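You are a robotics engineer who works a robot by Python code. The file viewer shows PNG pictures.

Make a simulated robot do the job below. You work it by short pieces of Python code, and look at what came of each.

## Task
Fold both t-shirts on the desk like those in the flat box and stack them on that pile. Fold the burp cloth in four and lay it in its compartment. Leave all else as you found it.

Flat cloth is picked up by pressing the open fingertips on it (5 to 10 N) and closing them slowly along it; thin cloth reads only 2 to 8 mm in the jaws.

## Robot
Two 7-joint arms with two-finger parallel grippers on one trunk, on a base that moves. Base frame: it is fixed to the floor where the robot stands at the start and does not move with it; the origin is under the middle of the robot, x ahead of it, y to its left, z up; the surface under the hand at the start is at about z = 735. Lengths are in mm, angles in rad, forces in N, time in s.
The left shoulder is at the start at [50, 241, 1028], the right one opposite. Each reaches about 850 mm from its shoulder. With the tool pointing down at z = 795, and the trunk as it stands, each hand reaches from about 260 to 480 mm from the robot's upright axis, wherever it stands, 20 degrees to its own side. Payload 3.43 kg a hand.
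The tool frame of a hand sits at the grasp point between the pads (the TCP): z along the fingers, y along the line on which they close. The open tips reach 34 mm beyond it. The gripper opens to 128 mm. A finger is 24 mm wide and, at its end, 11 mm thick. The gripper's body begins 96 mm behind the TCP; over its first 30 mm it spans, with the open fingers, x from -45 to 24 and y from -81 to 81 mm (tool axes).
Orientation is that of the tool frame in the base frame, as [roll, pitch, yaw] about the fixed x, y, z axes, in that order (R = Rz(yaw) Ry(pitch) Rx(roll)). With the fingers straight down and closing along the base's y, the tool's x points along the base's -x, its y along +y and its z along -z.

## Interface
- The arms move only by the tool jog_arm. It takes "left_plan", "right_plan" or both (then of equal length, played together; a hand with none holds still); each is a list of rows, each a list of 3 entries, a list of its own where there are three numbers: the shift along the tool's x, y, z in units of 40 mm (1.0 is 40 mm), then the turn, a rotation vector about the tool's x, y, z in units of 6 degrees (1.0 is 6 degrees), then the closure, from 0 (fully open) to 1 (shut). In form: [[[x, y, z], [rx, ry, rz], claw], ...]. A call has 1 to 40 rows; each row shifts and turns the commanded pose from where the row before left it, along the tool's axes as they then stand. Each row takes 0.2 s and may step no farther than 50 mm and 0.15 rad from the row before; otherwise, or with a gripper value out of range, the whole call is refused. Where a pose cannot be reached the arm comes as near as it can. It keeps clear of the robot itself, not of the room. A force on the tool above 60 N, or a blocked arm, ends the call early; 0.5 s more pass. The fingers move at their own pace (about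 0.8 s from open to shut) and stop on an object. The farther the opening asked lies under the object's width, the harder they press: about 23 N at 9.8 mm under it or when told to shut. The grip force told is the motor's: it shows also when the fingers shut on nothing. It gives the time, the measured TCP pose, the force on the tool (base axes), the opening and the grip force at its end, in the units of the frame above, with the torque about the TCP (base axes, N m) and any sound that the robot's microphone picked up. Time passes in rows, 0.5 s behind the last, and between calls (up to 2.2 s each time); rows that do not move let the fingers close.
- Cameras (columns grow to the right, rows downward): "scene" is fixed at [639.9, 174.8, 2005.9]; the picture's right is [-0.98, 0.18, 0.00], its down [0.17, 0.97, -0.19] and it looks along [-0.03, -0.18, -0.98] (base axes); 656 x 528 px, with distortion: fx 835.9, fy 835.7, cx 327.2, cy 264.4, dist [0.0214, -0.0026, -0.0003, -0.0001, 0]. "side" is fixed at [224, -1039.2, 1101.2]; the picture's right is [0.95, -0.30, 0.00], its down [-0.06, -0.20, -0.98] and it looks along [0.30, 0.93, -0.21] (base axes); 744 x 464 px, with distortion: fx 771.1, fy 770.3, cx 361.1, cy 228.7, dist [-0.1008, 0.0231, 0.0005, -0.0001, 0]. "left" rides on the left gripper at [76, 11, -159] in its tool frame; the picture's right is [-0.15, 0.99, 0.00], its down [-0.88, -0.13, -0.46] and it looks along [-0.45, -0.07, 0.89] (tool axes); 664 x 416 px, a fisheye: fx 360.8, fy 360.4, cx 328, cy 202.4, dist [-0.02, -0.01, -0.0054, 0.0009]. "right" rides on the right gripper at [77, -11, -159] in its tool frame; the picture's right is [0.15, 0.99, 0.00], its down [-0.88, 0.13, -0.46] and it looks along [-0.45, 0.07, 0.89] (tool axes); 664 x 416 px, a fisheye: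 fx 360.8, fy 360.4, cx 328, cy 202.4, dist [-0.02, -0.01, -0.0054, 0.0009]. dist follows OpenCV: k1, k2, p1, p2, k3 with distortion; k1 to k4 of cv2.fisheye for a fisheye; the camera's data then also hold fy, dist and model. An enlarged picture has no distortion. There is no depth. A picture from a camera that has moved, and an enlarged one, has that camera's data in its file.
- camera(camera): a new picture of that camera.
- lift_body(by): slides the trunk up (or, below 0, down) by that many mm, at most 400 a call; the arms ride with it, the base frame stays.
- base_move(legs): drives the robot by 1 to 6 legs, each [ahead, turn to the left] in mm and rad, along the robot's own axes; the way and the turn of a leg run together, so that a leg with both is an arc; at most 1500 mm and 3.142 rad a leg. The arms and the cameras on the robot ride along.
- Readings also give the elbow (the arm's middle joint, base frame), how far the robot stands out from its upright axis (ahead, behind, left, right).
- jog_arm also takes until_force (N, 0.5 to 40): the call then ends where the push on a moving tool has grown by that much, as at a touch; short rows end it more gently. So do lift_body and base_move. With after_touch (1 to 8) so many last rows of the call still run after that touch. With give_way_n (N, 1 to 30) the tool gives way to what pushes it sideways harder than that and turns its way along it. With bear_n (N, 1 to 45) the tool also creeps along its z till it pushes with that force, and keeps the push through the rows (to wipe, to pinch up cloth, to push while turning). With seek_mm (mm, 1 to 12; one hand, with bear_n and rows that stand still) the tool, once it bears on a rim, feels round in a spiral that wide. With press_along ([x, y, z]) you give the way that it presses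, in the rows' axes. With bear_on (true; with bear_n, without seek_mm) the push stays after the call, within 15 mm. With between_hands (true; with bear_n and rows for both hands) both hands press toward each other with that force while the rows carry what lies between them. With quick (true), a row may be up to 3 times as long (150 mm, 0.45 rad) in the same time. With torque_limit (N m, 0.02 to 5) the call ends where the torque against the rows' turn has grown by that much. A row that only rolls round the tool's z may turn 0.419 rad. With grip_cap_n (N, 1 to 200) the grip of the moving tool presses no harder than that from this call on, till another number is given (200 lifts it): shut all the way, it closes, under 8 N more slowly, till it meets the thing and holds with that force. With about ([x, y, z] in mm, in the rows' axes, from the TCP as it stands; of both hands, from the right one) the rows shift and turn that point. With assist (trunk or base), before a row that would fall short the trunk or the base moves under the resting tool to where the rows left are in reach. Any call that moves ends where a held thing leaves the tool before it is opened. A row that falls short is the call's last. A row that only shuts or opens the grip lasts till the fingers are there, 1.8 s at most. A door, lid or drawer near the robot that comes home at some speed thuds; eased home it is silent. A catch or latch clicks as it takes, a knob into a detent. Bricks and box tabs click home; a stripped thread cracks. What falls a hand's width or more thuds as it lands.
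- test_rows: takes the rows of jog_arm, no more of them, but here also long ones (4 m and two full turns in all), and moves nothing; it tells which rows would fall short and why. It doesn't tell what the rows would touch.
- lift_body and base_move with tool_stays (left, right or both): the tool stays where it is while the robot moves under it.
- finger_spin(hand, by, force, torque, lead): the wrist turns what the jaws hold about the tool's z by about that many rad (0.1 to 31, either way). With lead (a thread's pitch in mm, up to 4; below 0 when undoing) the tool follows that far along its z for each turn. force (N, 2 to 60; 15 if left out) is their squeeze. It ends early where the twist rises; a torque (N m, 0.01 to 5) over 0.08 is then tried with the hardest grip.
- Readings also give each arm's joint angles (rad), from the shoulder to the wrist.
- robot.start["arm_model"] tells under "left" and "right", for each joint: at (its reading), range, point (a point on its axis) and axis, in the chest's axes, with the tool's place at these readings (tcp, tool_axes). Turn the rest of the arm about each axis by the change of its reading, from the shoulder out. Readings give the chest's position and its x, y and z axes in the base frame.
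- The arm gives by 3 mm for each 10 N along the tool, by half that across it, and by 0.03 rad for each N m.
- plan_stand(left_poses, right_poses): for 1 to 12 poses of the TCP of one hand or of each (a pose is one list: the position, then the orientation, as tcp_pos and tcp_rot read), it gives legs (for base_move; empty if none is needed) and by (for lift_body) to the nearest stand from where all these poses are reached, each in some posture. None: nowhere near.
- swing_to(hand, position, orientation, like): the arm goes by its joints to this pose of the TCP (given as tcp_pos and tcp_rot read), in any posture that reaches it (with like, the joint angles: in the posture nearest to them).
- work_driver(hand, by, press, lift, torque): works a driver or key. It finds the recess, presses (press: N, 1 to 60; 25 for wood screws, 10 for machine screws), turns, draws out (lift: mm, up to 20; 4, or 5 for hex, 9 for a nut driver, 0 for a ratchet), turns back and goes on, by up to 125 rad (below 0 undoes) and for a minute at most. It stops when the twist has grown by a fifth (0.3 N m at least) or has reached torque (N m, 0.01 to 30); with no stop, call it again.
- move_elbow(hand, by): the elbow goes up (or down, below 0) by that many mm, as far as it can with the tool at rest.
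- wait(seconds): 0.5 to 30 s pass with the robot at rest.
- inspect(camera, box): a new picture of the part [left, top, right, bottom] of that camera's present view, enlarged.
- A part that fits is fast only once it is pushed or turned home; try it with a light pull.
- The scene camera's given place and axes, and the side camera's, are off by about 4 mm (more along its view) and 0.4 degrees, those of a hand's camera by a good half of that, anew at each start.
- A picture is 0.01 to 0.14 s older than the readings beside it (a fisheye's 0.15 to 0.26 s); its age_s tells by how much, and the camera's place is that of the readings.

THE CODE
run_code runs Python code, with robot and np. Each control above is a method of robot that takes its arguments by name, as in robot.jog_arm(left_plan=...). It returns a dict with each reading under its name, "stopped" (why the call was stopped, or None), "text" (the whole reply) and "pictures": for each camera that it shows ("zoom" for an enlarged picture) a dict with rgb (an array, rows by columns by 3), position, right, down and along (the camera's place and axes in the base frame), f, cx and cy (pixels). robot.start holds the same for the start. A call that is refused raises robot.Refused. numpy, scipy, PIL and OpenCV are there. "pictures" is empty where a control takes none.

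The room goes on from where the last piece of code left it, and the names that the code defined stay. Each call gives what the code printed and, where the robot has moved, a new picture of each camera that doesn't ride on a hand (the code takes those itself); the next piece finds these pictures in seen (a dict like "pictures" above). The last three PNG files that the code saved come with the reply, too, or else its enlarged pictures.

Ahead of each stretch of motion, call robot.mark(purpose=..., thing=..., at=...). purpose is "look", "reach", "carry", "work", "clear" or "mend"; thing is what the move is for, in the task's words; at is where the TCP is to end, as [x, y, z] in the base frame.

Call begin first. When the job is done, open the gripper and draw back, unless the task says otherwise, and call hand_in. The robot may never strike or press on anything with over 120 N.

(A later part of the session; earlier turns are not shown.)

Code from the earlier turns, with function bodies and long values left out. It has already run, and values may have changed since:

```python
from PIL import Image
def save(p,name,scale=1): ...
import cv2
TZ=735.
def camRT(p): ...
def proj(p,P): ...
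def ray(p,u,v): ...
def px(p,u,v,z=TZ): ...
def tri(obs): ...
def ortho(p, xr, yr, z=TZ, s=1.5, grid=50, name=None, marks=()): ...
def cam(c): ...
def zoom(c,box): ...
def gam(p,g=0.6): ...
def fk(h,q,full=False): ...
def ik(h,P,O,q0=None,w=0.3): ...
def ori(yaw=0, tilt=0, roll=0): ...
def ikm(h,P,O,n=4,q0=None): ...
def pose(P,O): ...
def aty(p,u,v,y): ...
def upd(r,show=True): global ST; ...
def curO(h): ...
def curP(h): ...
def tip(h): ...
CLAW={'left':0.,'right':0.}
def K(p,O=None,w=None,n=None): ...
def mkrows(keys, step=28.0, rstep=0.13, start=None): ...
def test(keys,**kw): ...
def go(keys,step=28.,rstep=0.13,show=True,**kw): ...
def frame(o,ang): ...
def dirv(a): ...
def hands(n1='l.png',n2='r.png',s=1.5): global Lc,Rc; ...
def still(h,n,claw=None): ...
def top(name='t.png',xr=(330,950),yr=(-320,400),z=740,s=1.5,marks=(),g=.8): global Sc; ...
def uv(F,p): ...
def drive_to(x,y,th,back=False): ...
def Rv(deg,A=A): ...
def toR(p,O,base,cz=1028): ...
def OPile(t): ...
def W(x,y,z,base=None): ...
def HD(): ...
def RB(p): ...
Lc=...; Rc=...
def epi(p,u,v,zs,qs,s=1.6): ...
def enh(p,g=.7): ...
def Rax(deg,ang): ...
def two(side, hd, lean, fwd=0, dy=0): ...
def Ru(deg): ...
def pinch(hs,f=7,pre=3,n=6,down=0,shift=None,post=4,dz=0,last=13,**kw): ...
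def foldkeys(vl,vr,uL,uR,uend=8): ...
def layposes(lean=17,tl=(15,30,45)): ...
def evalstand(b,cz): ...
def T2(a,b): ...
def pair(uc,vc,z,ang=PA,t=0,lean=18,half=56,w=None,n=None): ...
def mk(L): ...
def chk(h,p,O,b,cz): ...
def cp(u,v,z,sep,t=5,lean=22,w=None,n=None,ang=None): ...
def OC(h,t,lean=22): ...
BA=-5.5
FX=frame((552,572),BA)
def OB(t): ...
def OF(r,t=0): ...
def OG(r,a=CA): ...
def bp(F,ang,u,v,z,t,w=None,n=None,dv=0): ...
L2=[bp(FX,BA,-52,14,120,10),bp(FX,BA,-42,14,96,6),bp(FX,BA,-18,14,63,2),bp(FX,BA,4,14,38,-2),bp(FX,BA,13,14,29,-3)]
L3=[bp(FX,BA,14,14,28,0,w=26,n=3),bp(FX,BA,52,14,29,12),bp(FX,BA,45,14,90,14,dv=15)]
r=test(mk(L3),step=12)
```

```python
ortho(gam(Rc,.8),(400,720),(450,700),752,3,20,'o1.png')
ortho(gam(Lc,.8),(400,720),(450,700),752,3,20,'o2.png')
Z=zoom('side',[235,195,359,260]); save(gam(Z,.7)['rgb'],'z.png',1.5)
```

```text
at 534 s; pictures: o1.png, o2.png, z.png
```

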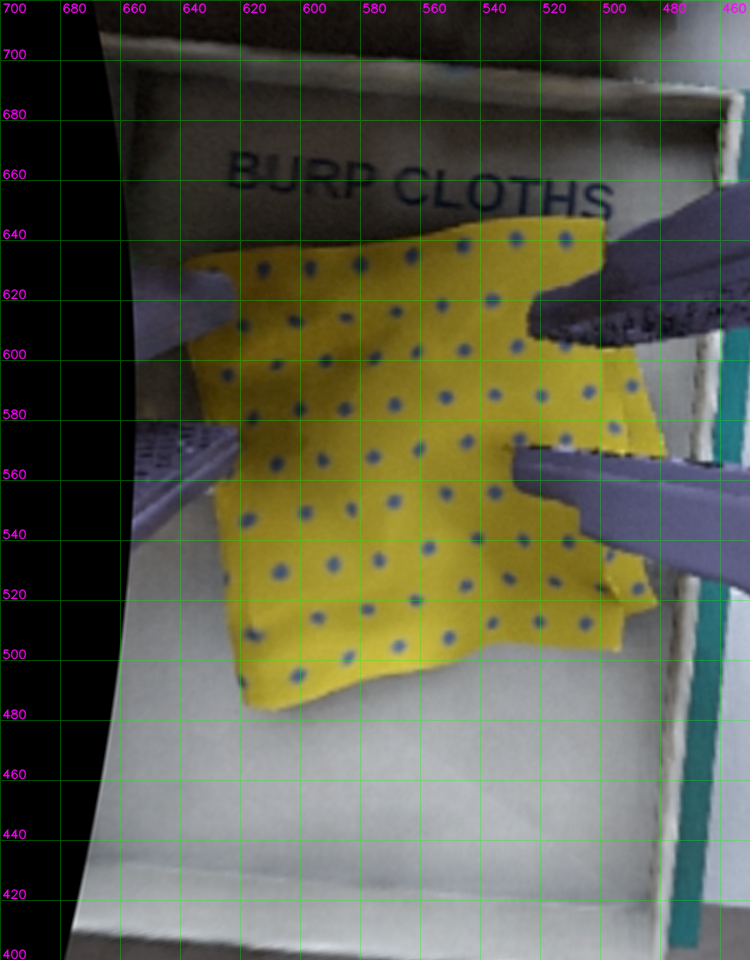

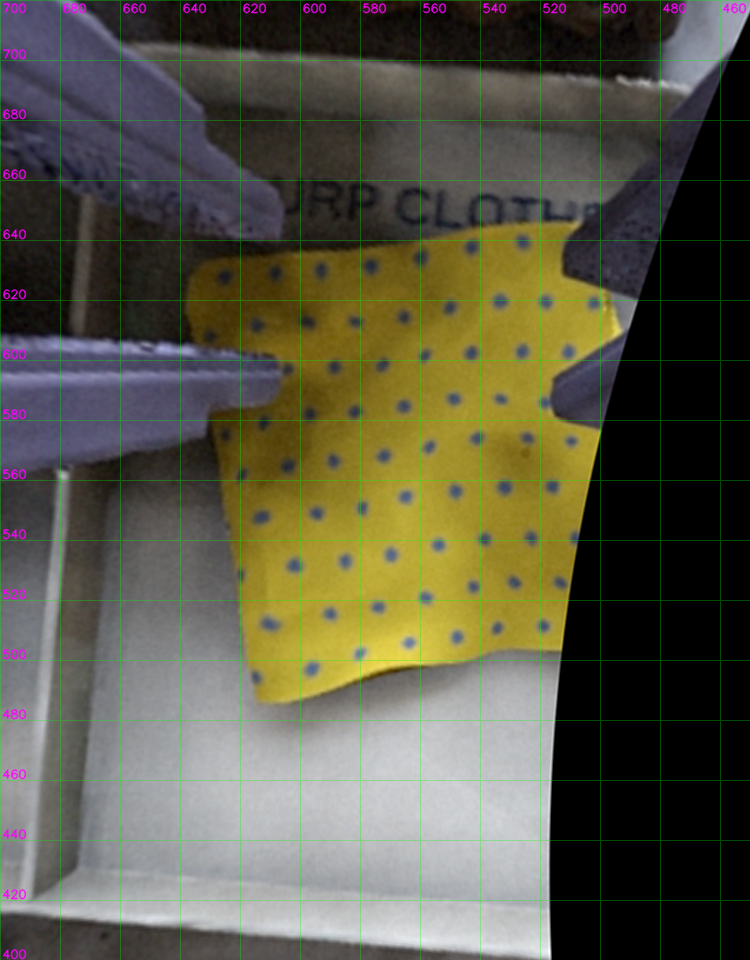

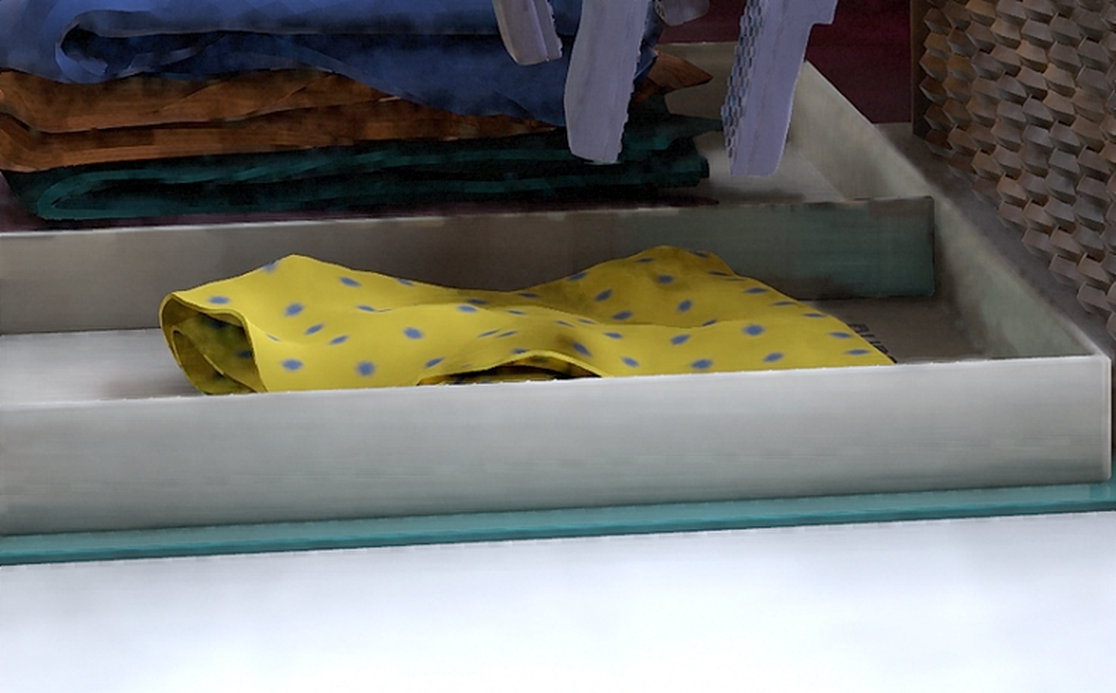

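```python
from scipy import ndimage as ndi
def dots(p):
    im=p['rgb'].astype(float)
    R,G,B=im[...,0],im[...,1],im[...,2]
    yel=(R>1.6*B)&(G>1.3*B)&(R>40)&(G>.68*R)
    lab,n=ndi.label(yel); sz=ndi.sum(yel,lab,range(1,n+1)); m=lab==(1+np.argmax(sz))
    f=ndi.binary_fill_holes(m); h=f&~m
    lab,n=ndi.label(h); out=[]
    for i in range(1,n+1):
        s=(lab==i).sum()
        if 6<s<120:
            c=ndi.center_of_mass(lab==i); out.append((c[1],c[0]))
    return out
dl,dr=dots(Lc),dots(Rc); print(len(dl),len(dr))
P=[]
for a in dl:
    pa=px(Lc,*a,z=753)
    best=min(dr,key=lambda b:np.linalg.norm(px(Rc,*b,z=753)-pa))
    X,e=tri([(Lc,*a),(Rc,*best)])
    if np.linalg.norm(px(Rc,*best,z=753)-pa)<9 and e[0]<2: P.append(X)
im=ortho(gam(Rc,.8),(460,670),(470,670),752,4,0)
for X in P:
    cv2.putText(im,'%d'%(X[2]-TZ),(int((670-X[1])*4)+8,int((670-X[0])*4)),0,.55,(255,0,0),2,cv2.LINE_AA)
Image.fromarray(im).save('o1.png')
for nm,uvp in dict(peak1=(292,254),peak2=(662,247),corner=(165,296)).items():
    t,w=ray(Z,uvp[0]/1.5,uvp[1]/1.5)
    print(nm,[(t+w*(y-t[1])/w[1]).round(0) for y in (600,615,630)])
```

```text
71 66
peak1 [array([532., 600., 767.]), array([534., 615., 764.]), array([537., 630., 761.])]
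peak2 [array([624., 600., 763.]), array([628., 615., 760.]), array([632., 630., 757.])]
corner [array([500., 600., 759.]), array([503., 615., 756.]), array([505., 630., 753.])]
at 534 s; pictures: o1.png
```

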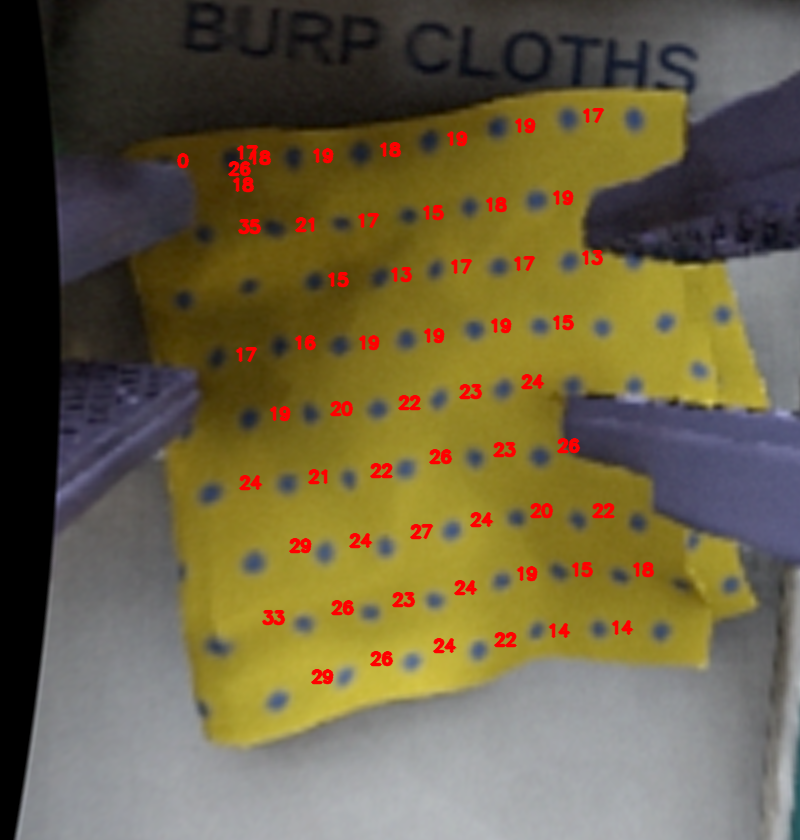

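```python
OL=ori(97,0)
keys={'left':[K((585,606,815),Rax(-6,BA)@ori(90,0),60,4),K((571,613,778),OL,88,4)],
      'right':[K((570,450,850),Rax(5,BA)@two('right',BA,18),50,4),K((545,400,890),two('right',BA,10),80,4)]}
r=test(keys)
if 'every row' in r['text']:
    robot.mark(purpose='work',thing='burp cloth',at=[571,613,780])
    go(keys,show=False)
    r=go({'left':[K((571,613,738),OL,88,8)]},until_force=7)
    print(r['stopped'])
    hands()
    Z=zoom('side',[235,195,359,260]); save(gam(Z,.7)['rgb'],'z.png',1.5)
```

```text
8 rows: every row is in reach
t 537.8 stopped stopped in row 7 (left hand): the force on the tool changed by as much as was asked; the commanded pose now lies on the row's line, as far along as the tool got base [167.4, 118.2, 0.555] chest [169.6, 115.9, 1083.3]
  left tip [571.2 613.1 755.1] rot [3.136, 0.005, -1.452] F [2.0, 1.1, 3.2] w 87.9 gf 0.4 q [ 1.44  0.42 -1.51  0.97 -1.68  1.51 -1.46] el [274.0, 591.0, 1046.0]
  right tip [544.7 399.5 889.2] rot [3.135, -0.18, 1.477] F [-0.3, -1.8, -1.7] w 80.3 gf 0.0 q [ 1.66  0.19 -1.46  1.54 -1.57  1.54  0.44] el [621.0, 66.0, 1114.0]
   ["left joints allow a turn about the tool's z of: [1.571, -4.363]", "stopped in row 7 (left hand): the force on the tool changed by as much as was asked; the commanded pose now lies on the row's line, as far along as the tool got"]
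  !! left off by [ 0.2  0.1 17.1]
stopped in row 7 (left hand): the force on the tool changed by as much as was asked; the commanded pose now lies on the row's line, as far along as the tool got
at 538 s; pictures: scene, side, l.png, z.png
```

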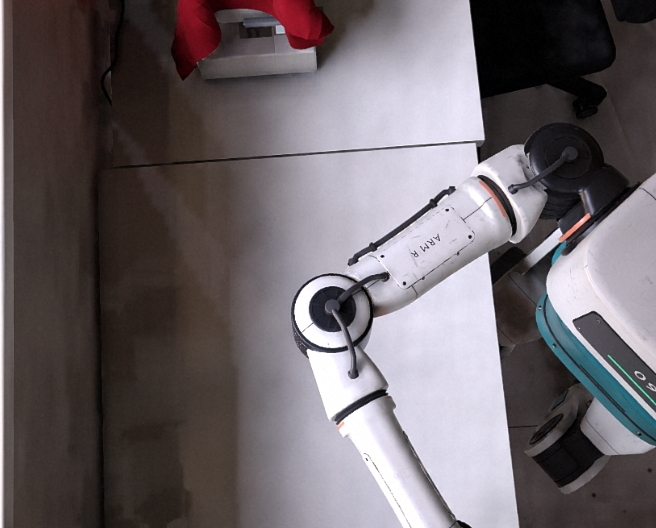

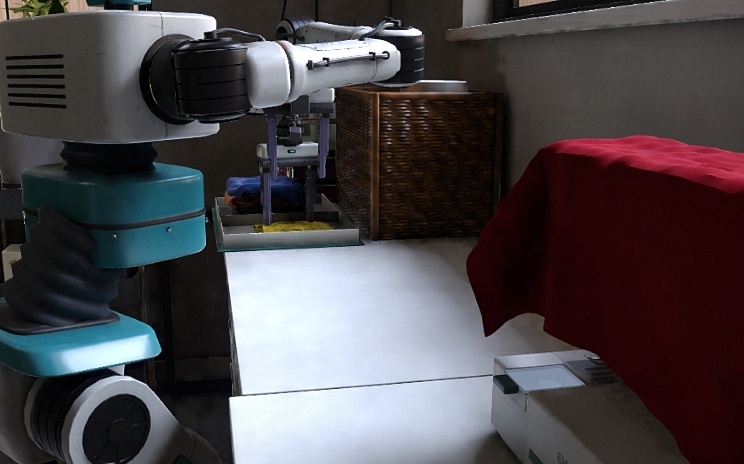

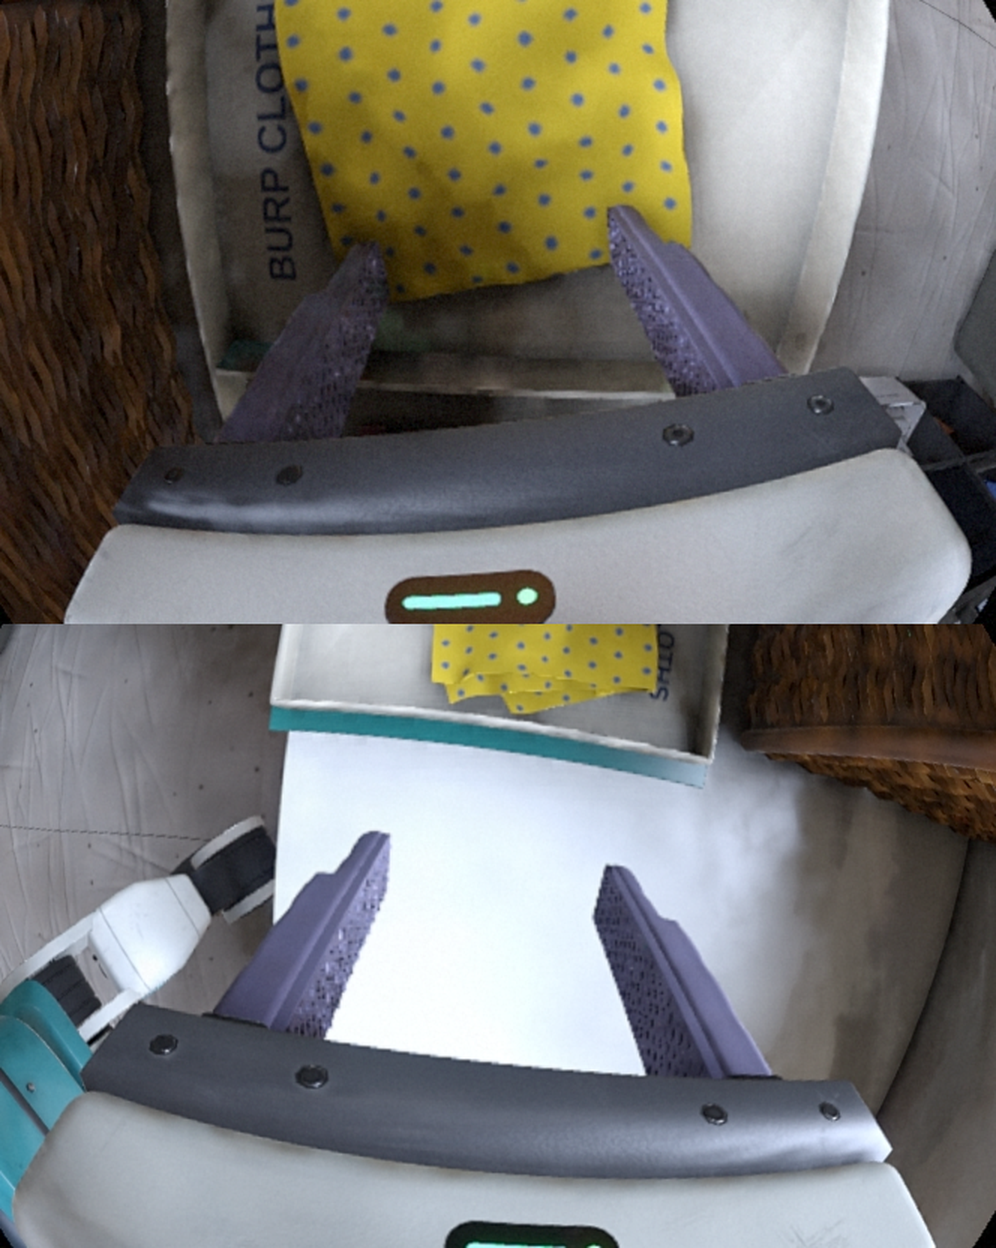

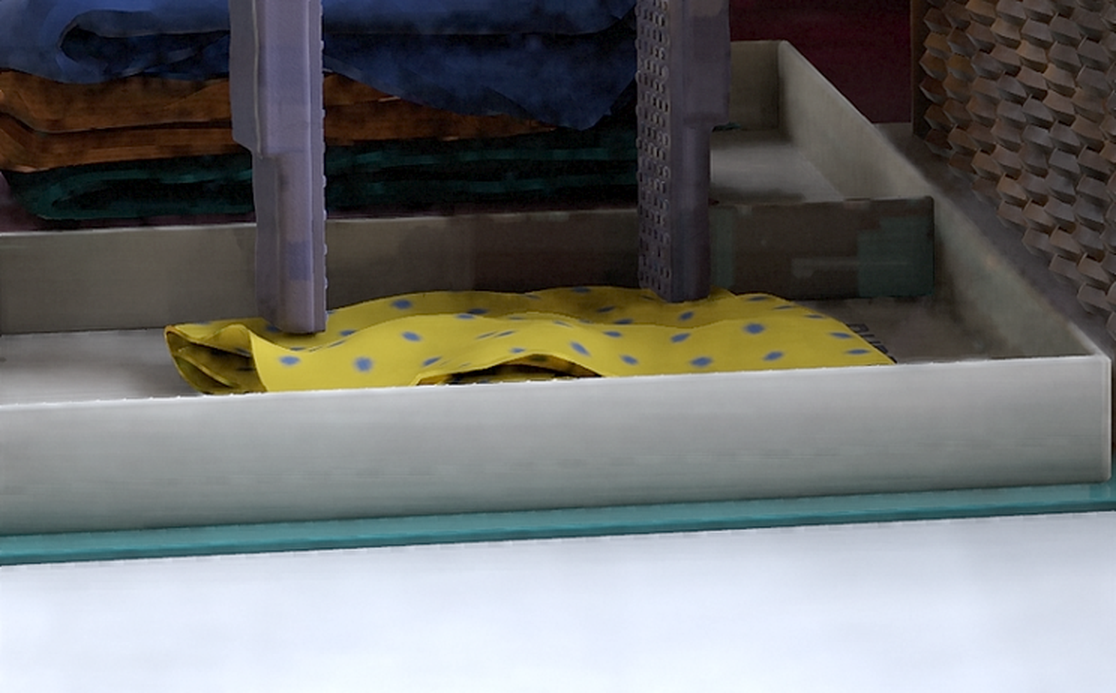

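```python
keys={'left':[K((571,613,790),OL,88,3),K((545,612,880),ori(97,0),110,5)]}
r=test(keys)
if 'every row' in r['text']:
    robot.mark(purpose='clear',thing='burp cloth',at=[545,612,912])
    go(keys)
    hands()
    ortho(gam(Lc,.8),(400,720),(450,700),752,3,20,'o2.png')
    Z=zoom('side',[205,160,375,270]); save(gam(Z,.7)['rgb'],'z.png',1.5)
```

```text
8 rows: every row is in reach
t 539.9 stopped None base [167.4, 118.2, 0.555] chest [169.9, 116.2, 1083.3]
  left tip [543.9 612.2 878.6] rot [-3.136, 0.0, -1.443] F [2.2, 1.0, -1.6] w 109.9 gf 0.0 q [ 1.62  0.53 -1.44  1.16 -1.59  1.73 -1.38] el [245.0, 613.0, 1101.0]
  right tip [545.  399.7 889.1] rot [3.135, -0.18, 1.477] F [0.0, -1.3, -1.2] w 80.3 gf 0.1 q [ 1.66  0.19 -1.46  1.54 -1.57  1.54  0.44] el [621.0, 66.0, 1114.0]
   ["left joints allow a turn about the tool's z of: [1.571, -4.363]"]
at 540 s; pictures: scene, side, l.png, o2.png, z.png
```

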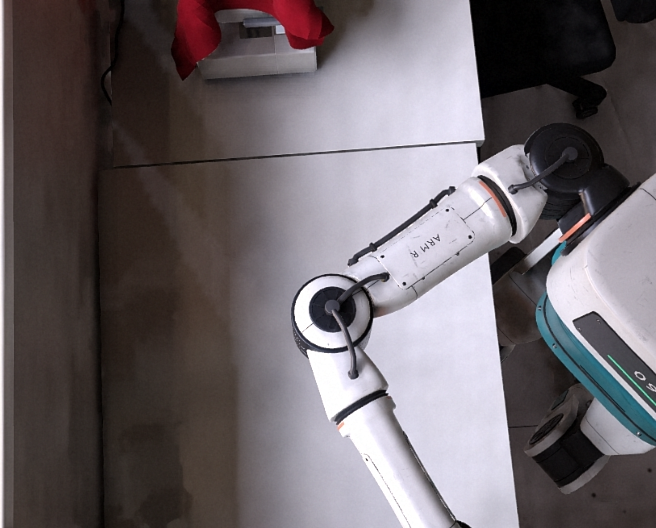

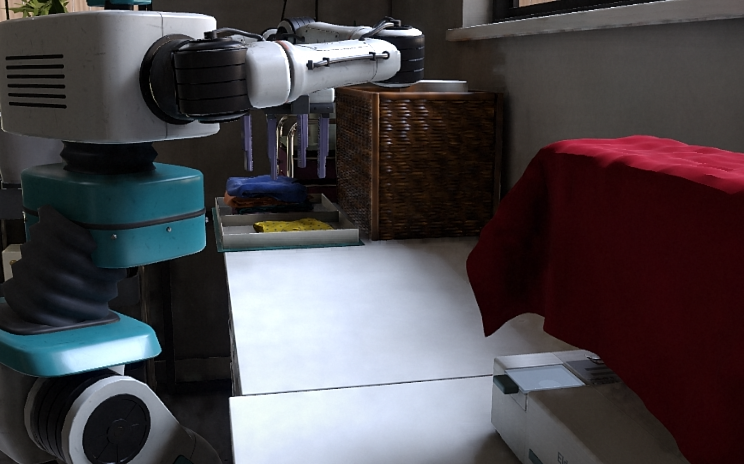

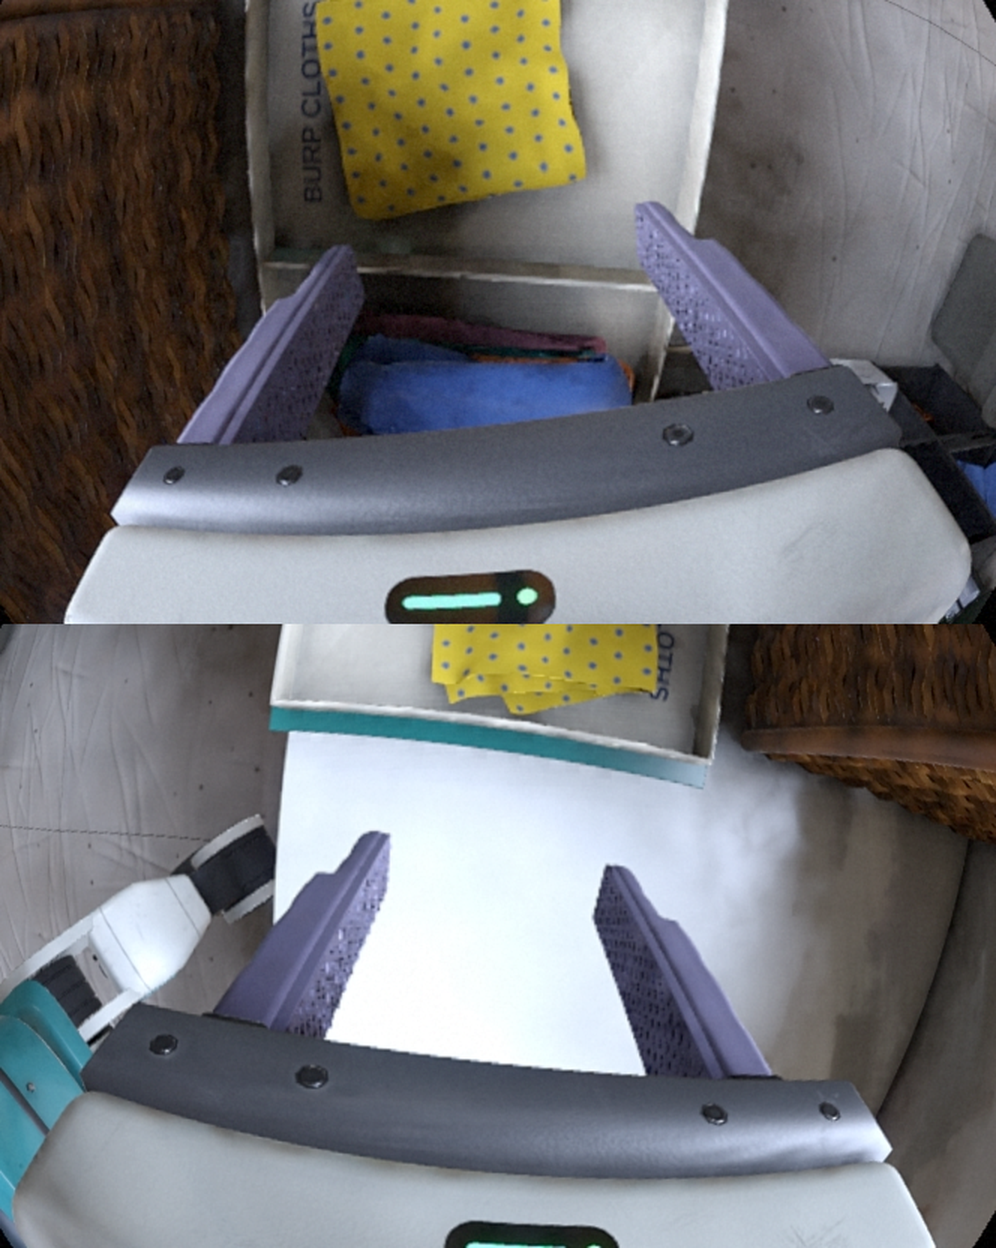

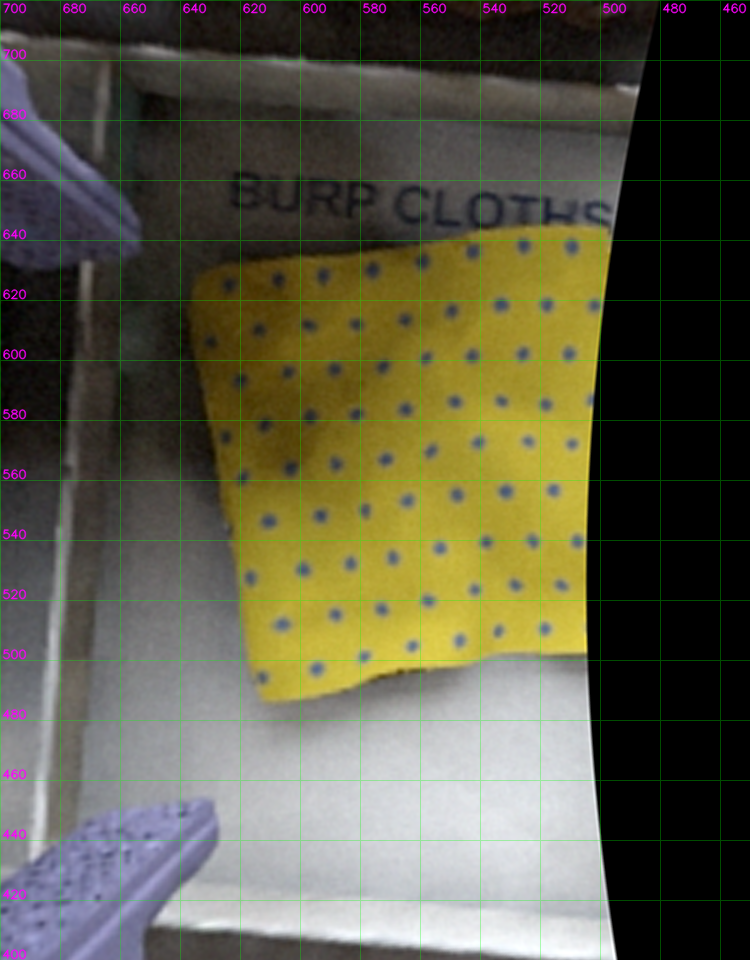

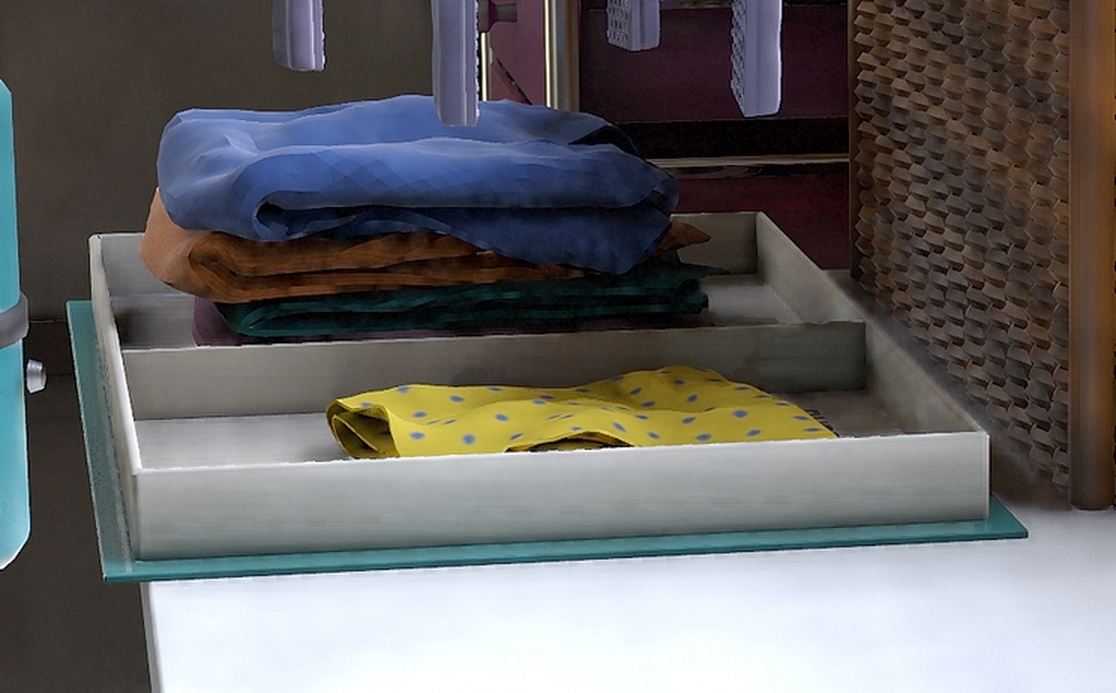

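```python
Zr=zoom('right',[260,0,490,90]); save(Zr['rgb'],'z2.png',1.5)
ortho(gam(Rc,.9),(420,700),(440,560),746,4,20,'o1.png')
```

```text
at 540 s; pictures: z2.png, o1.png
```

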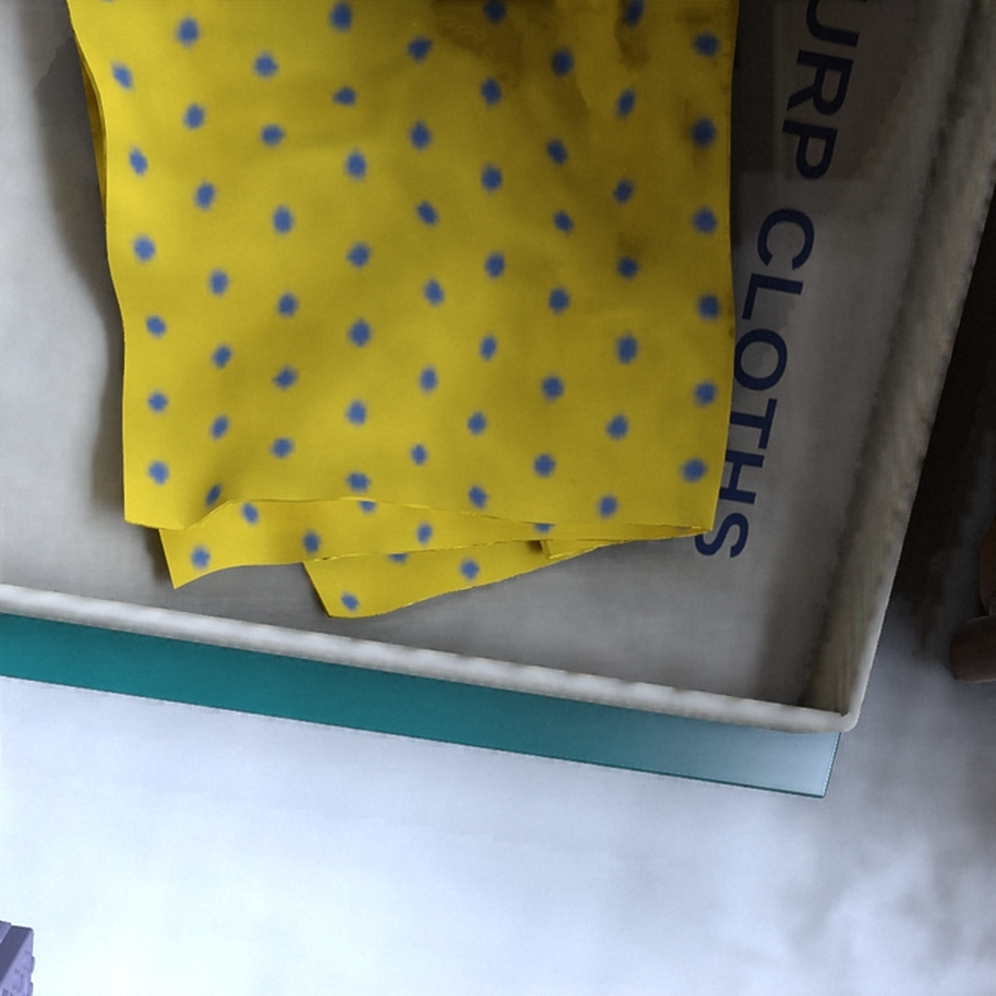

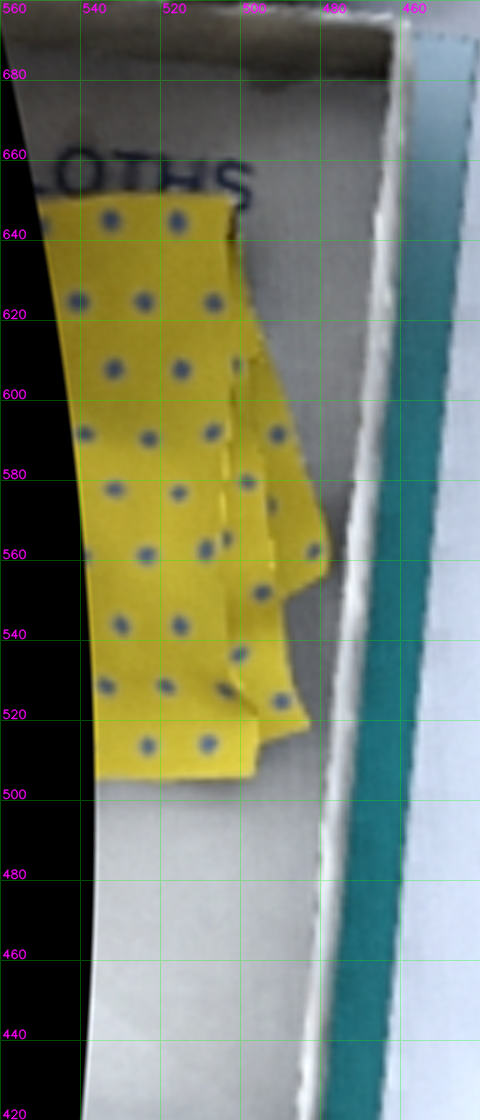

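```python
Zr=zoom('right',[280,15,365,75]); save(Zr['rgb'],'z1.png',1.6)
Zr2=zoom('right',[355,15,445,75]); save(Zr2['rgb'],'z2.png',1.6)
Z=zoom('side',[245,210,335,245]); save(gam(Z,.55)['rgb'],'z.png',2)
```

```text
at 540 s; pictures: z1.png, z2.png, z.png
```

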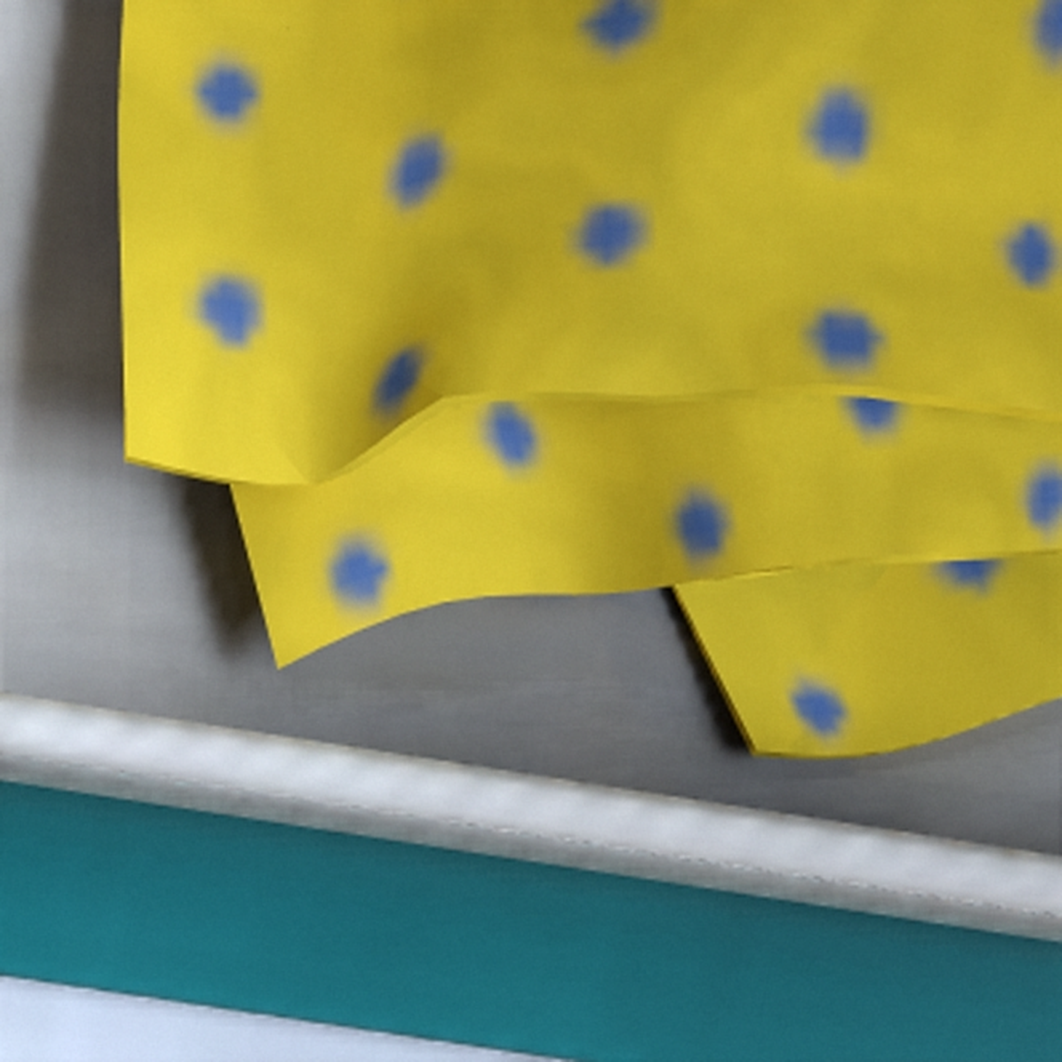

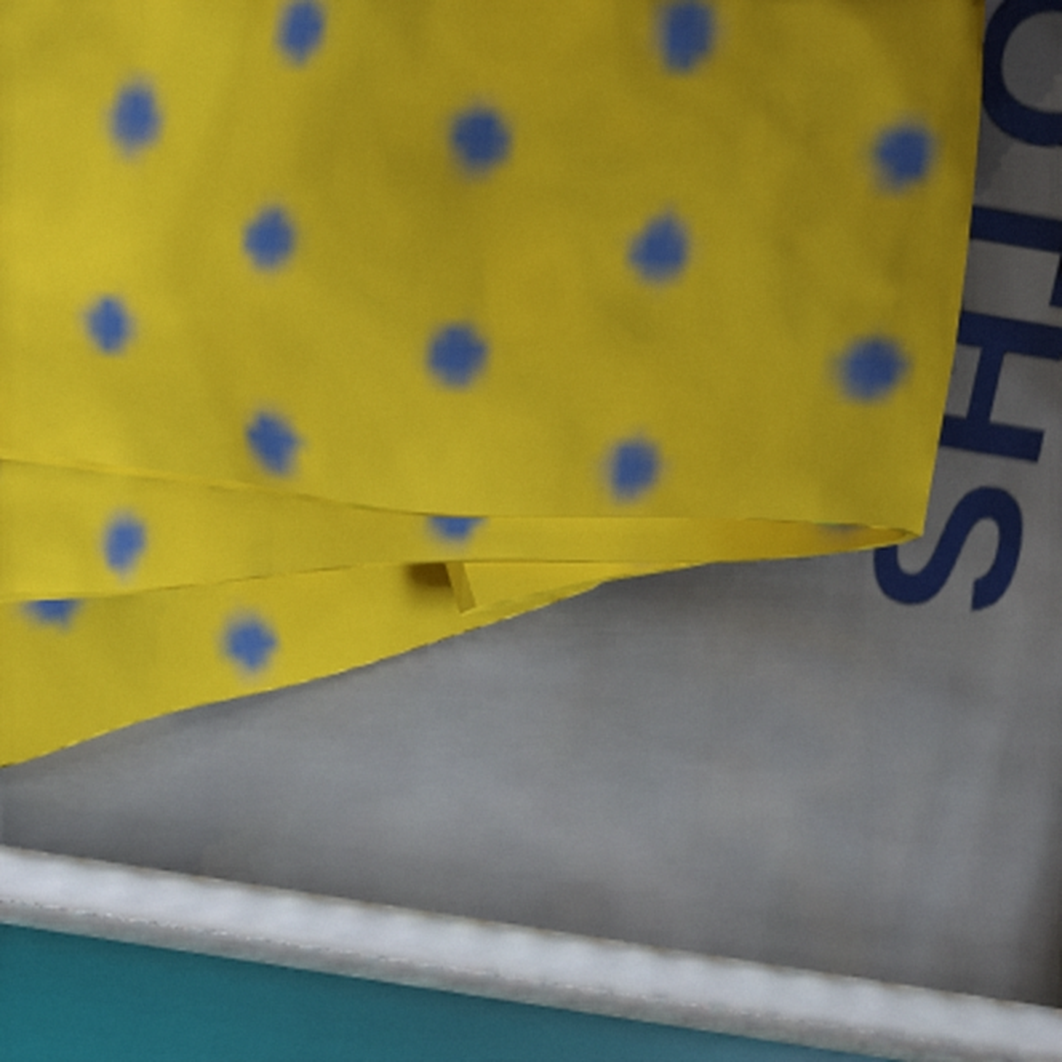

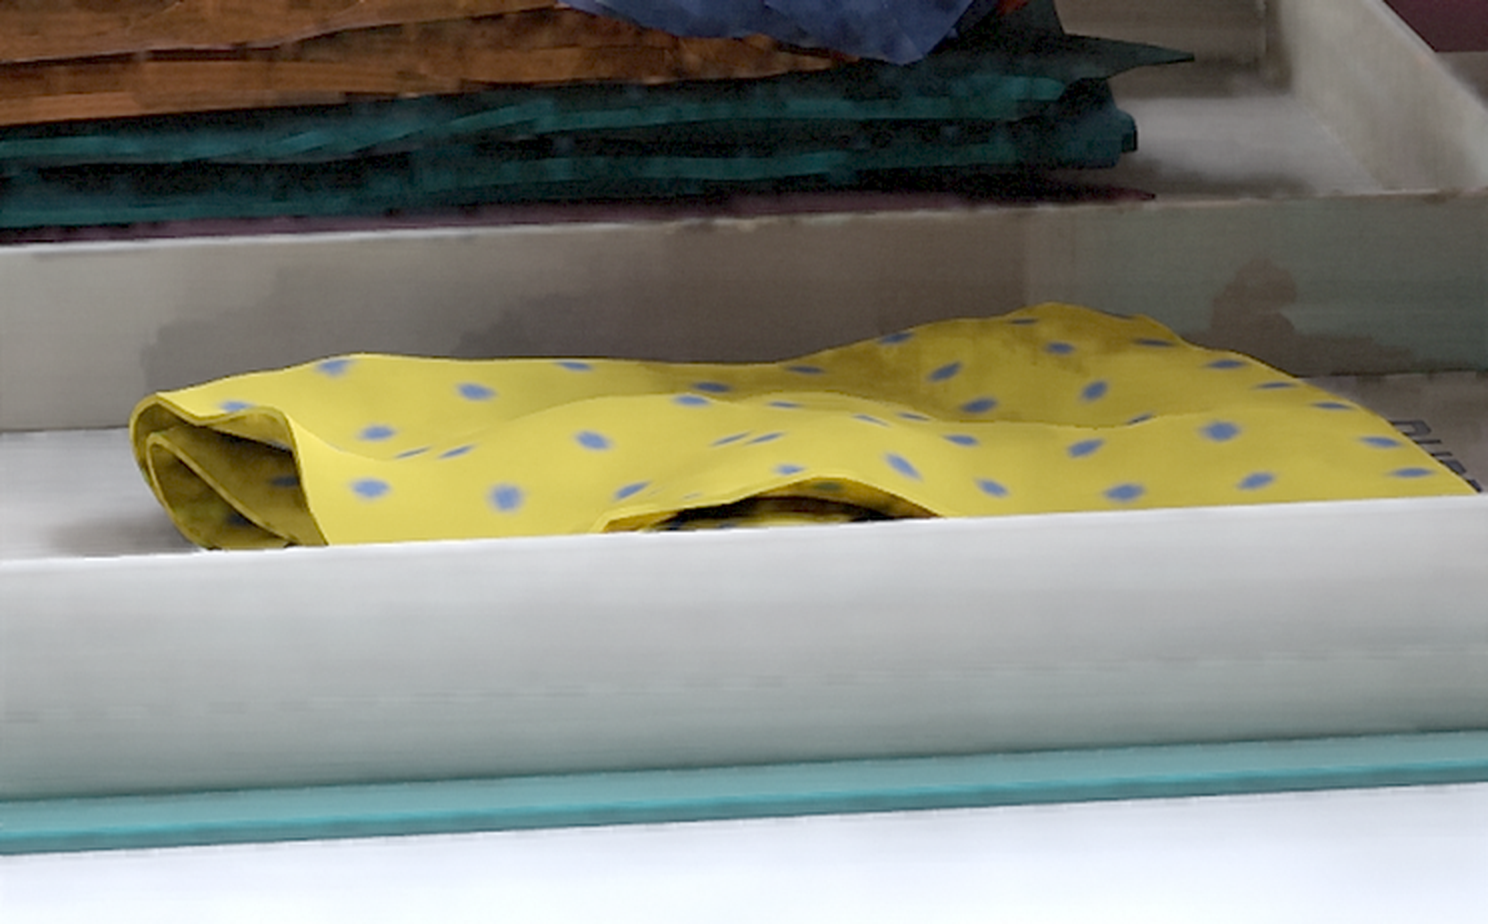

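```python
kR=[K((560,400,850),two('right',BA,35),110,5),K((575,420,785),two('right',BA,58),120,6)]
kL=[K((500,605,860),Rax(-20,BA)@ori(92,0),115,5),K((462,610,812),Rax(-45,BA)@ori(88,0),120,6)]
r=test({'left':kL,'right':kR})
for k,h in ((kL[-1],'left'),(kR[-1],'right')):
    O=k['O']; print(h,'cam',(k['p']+O@np.array([77,0,-193.])).round(),'wrist',(k['p']+O@np.array([0,0,-300.])).round())
```

```text
11 rows: every row is in reach
left cam [322. 546. 952.] wrist [ 251.  630. 1024.]
right cam [563. 298. 953.] wrist [551. 167. 944.]
at 540 s; pictures: scene, side
```

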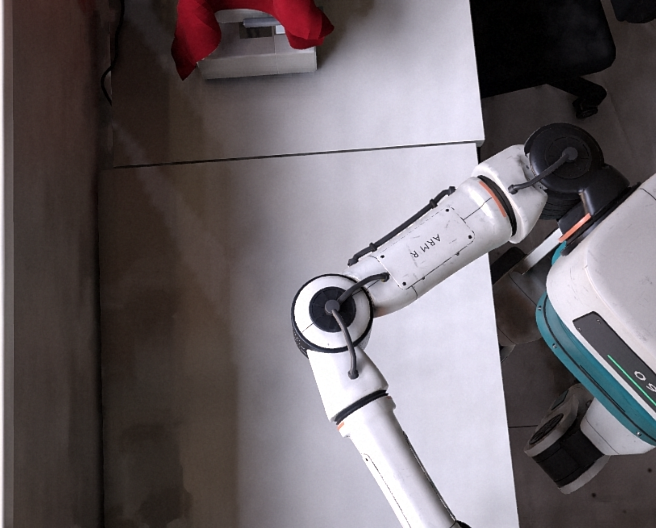

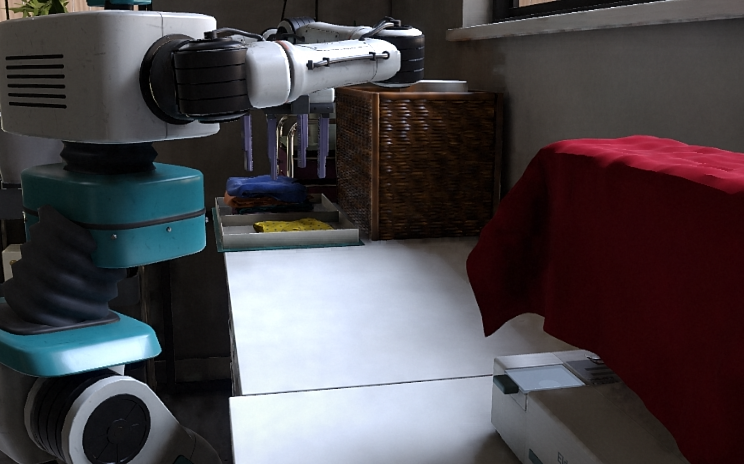

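```python
kL=[K((505,605,872),Rax(-20,BA)@ori(92,0),112,5),K((462,600,838),Rax(-48,BA)@ori(88,0),112,6)]
r=test({'left':kL,'right':kR})
if 'every row' in r['text']:
    robot.mark(purpose='look',thing='burp cloth',at=[575,392,803])
    go({'left':kL,'right':kR})
    hands()
    for c,p,nm in (('left',Lc,'z1.png'),('right',Rc,'z2.png')):
        q=proj(p,np.array([[480,470,745],[480,640,745],[660,470,745],[660,640,760.]])); lo=np.maximum(q.min(0)-5,0); hi=np.minimum(q.max(0)+5,[663,415]); print(lo,hi)
        globals()['Z'+c]=zoom(c,[lo[0],lo[1],hi[0],hi[1]]); save(gam(globals()['Z'+c],.8)['rgb'],nm,1.6)
```

```text
11 rows: every row is in reach
t 542.6 stopped None base [167.4, 118.2, 0.555] chest [169.8, 116.2, 1083.3]
  left tip [462.6 599.7 837.7] rot [-2.302, -0.051, -1.627] F [1.8, -0.3, -3.6] w 109.9 gf 0.0 q [ 1.15  1.46 -1.36  2.12 -1.73  0.58 -1.48] el [-34.0, 634.0, 1065.0]
  right tip [575.3 419.9 785. ] rot [-3.138, -1.012, 1.473] F [-2.1, 1.1, -2.3] w 120.5 gf 0.0 q [ 1.03  0.68 -1.47  1.99 -2.62  0.61  0.69] el [620.0, -100.0, 954.0]
   ["left joints allow a turn about the tool's z of: [1.396, -4.363]", "right joints allow a turn about the tool's z of: [3.491, -4.189]"]
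[250.54887322   0.        ] [408.6418317  184.03473826]
[190.95083883  17.10655395] [432.82519825 158.77390167]
at 543 s; pictures: scene, side, l.png, z1.png, z2.png
```

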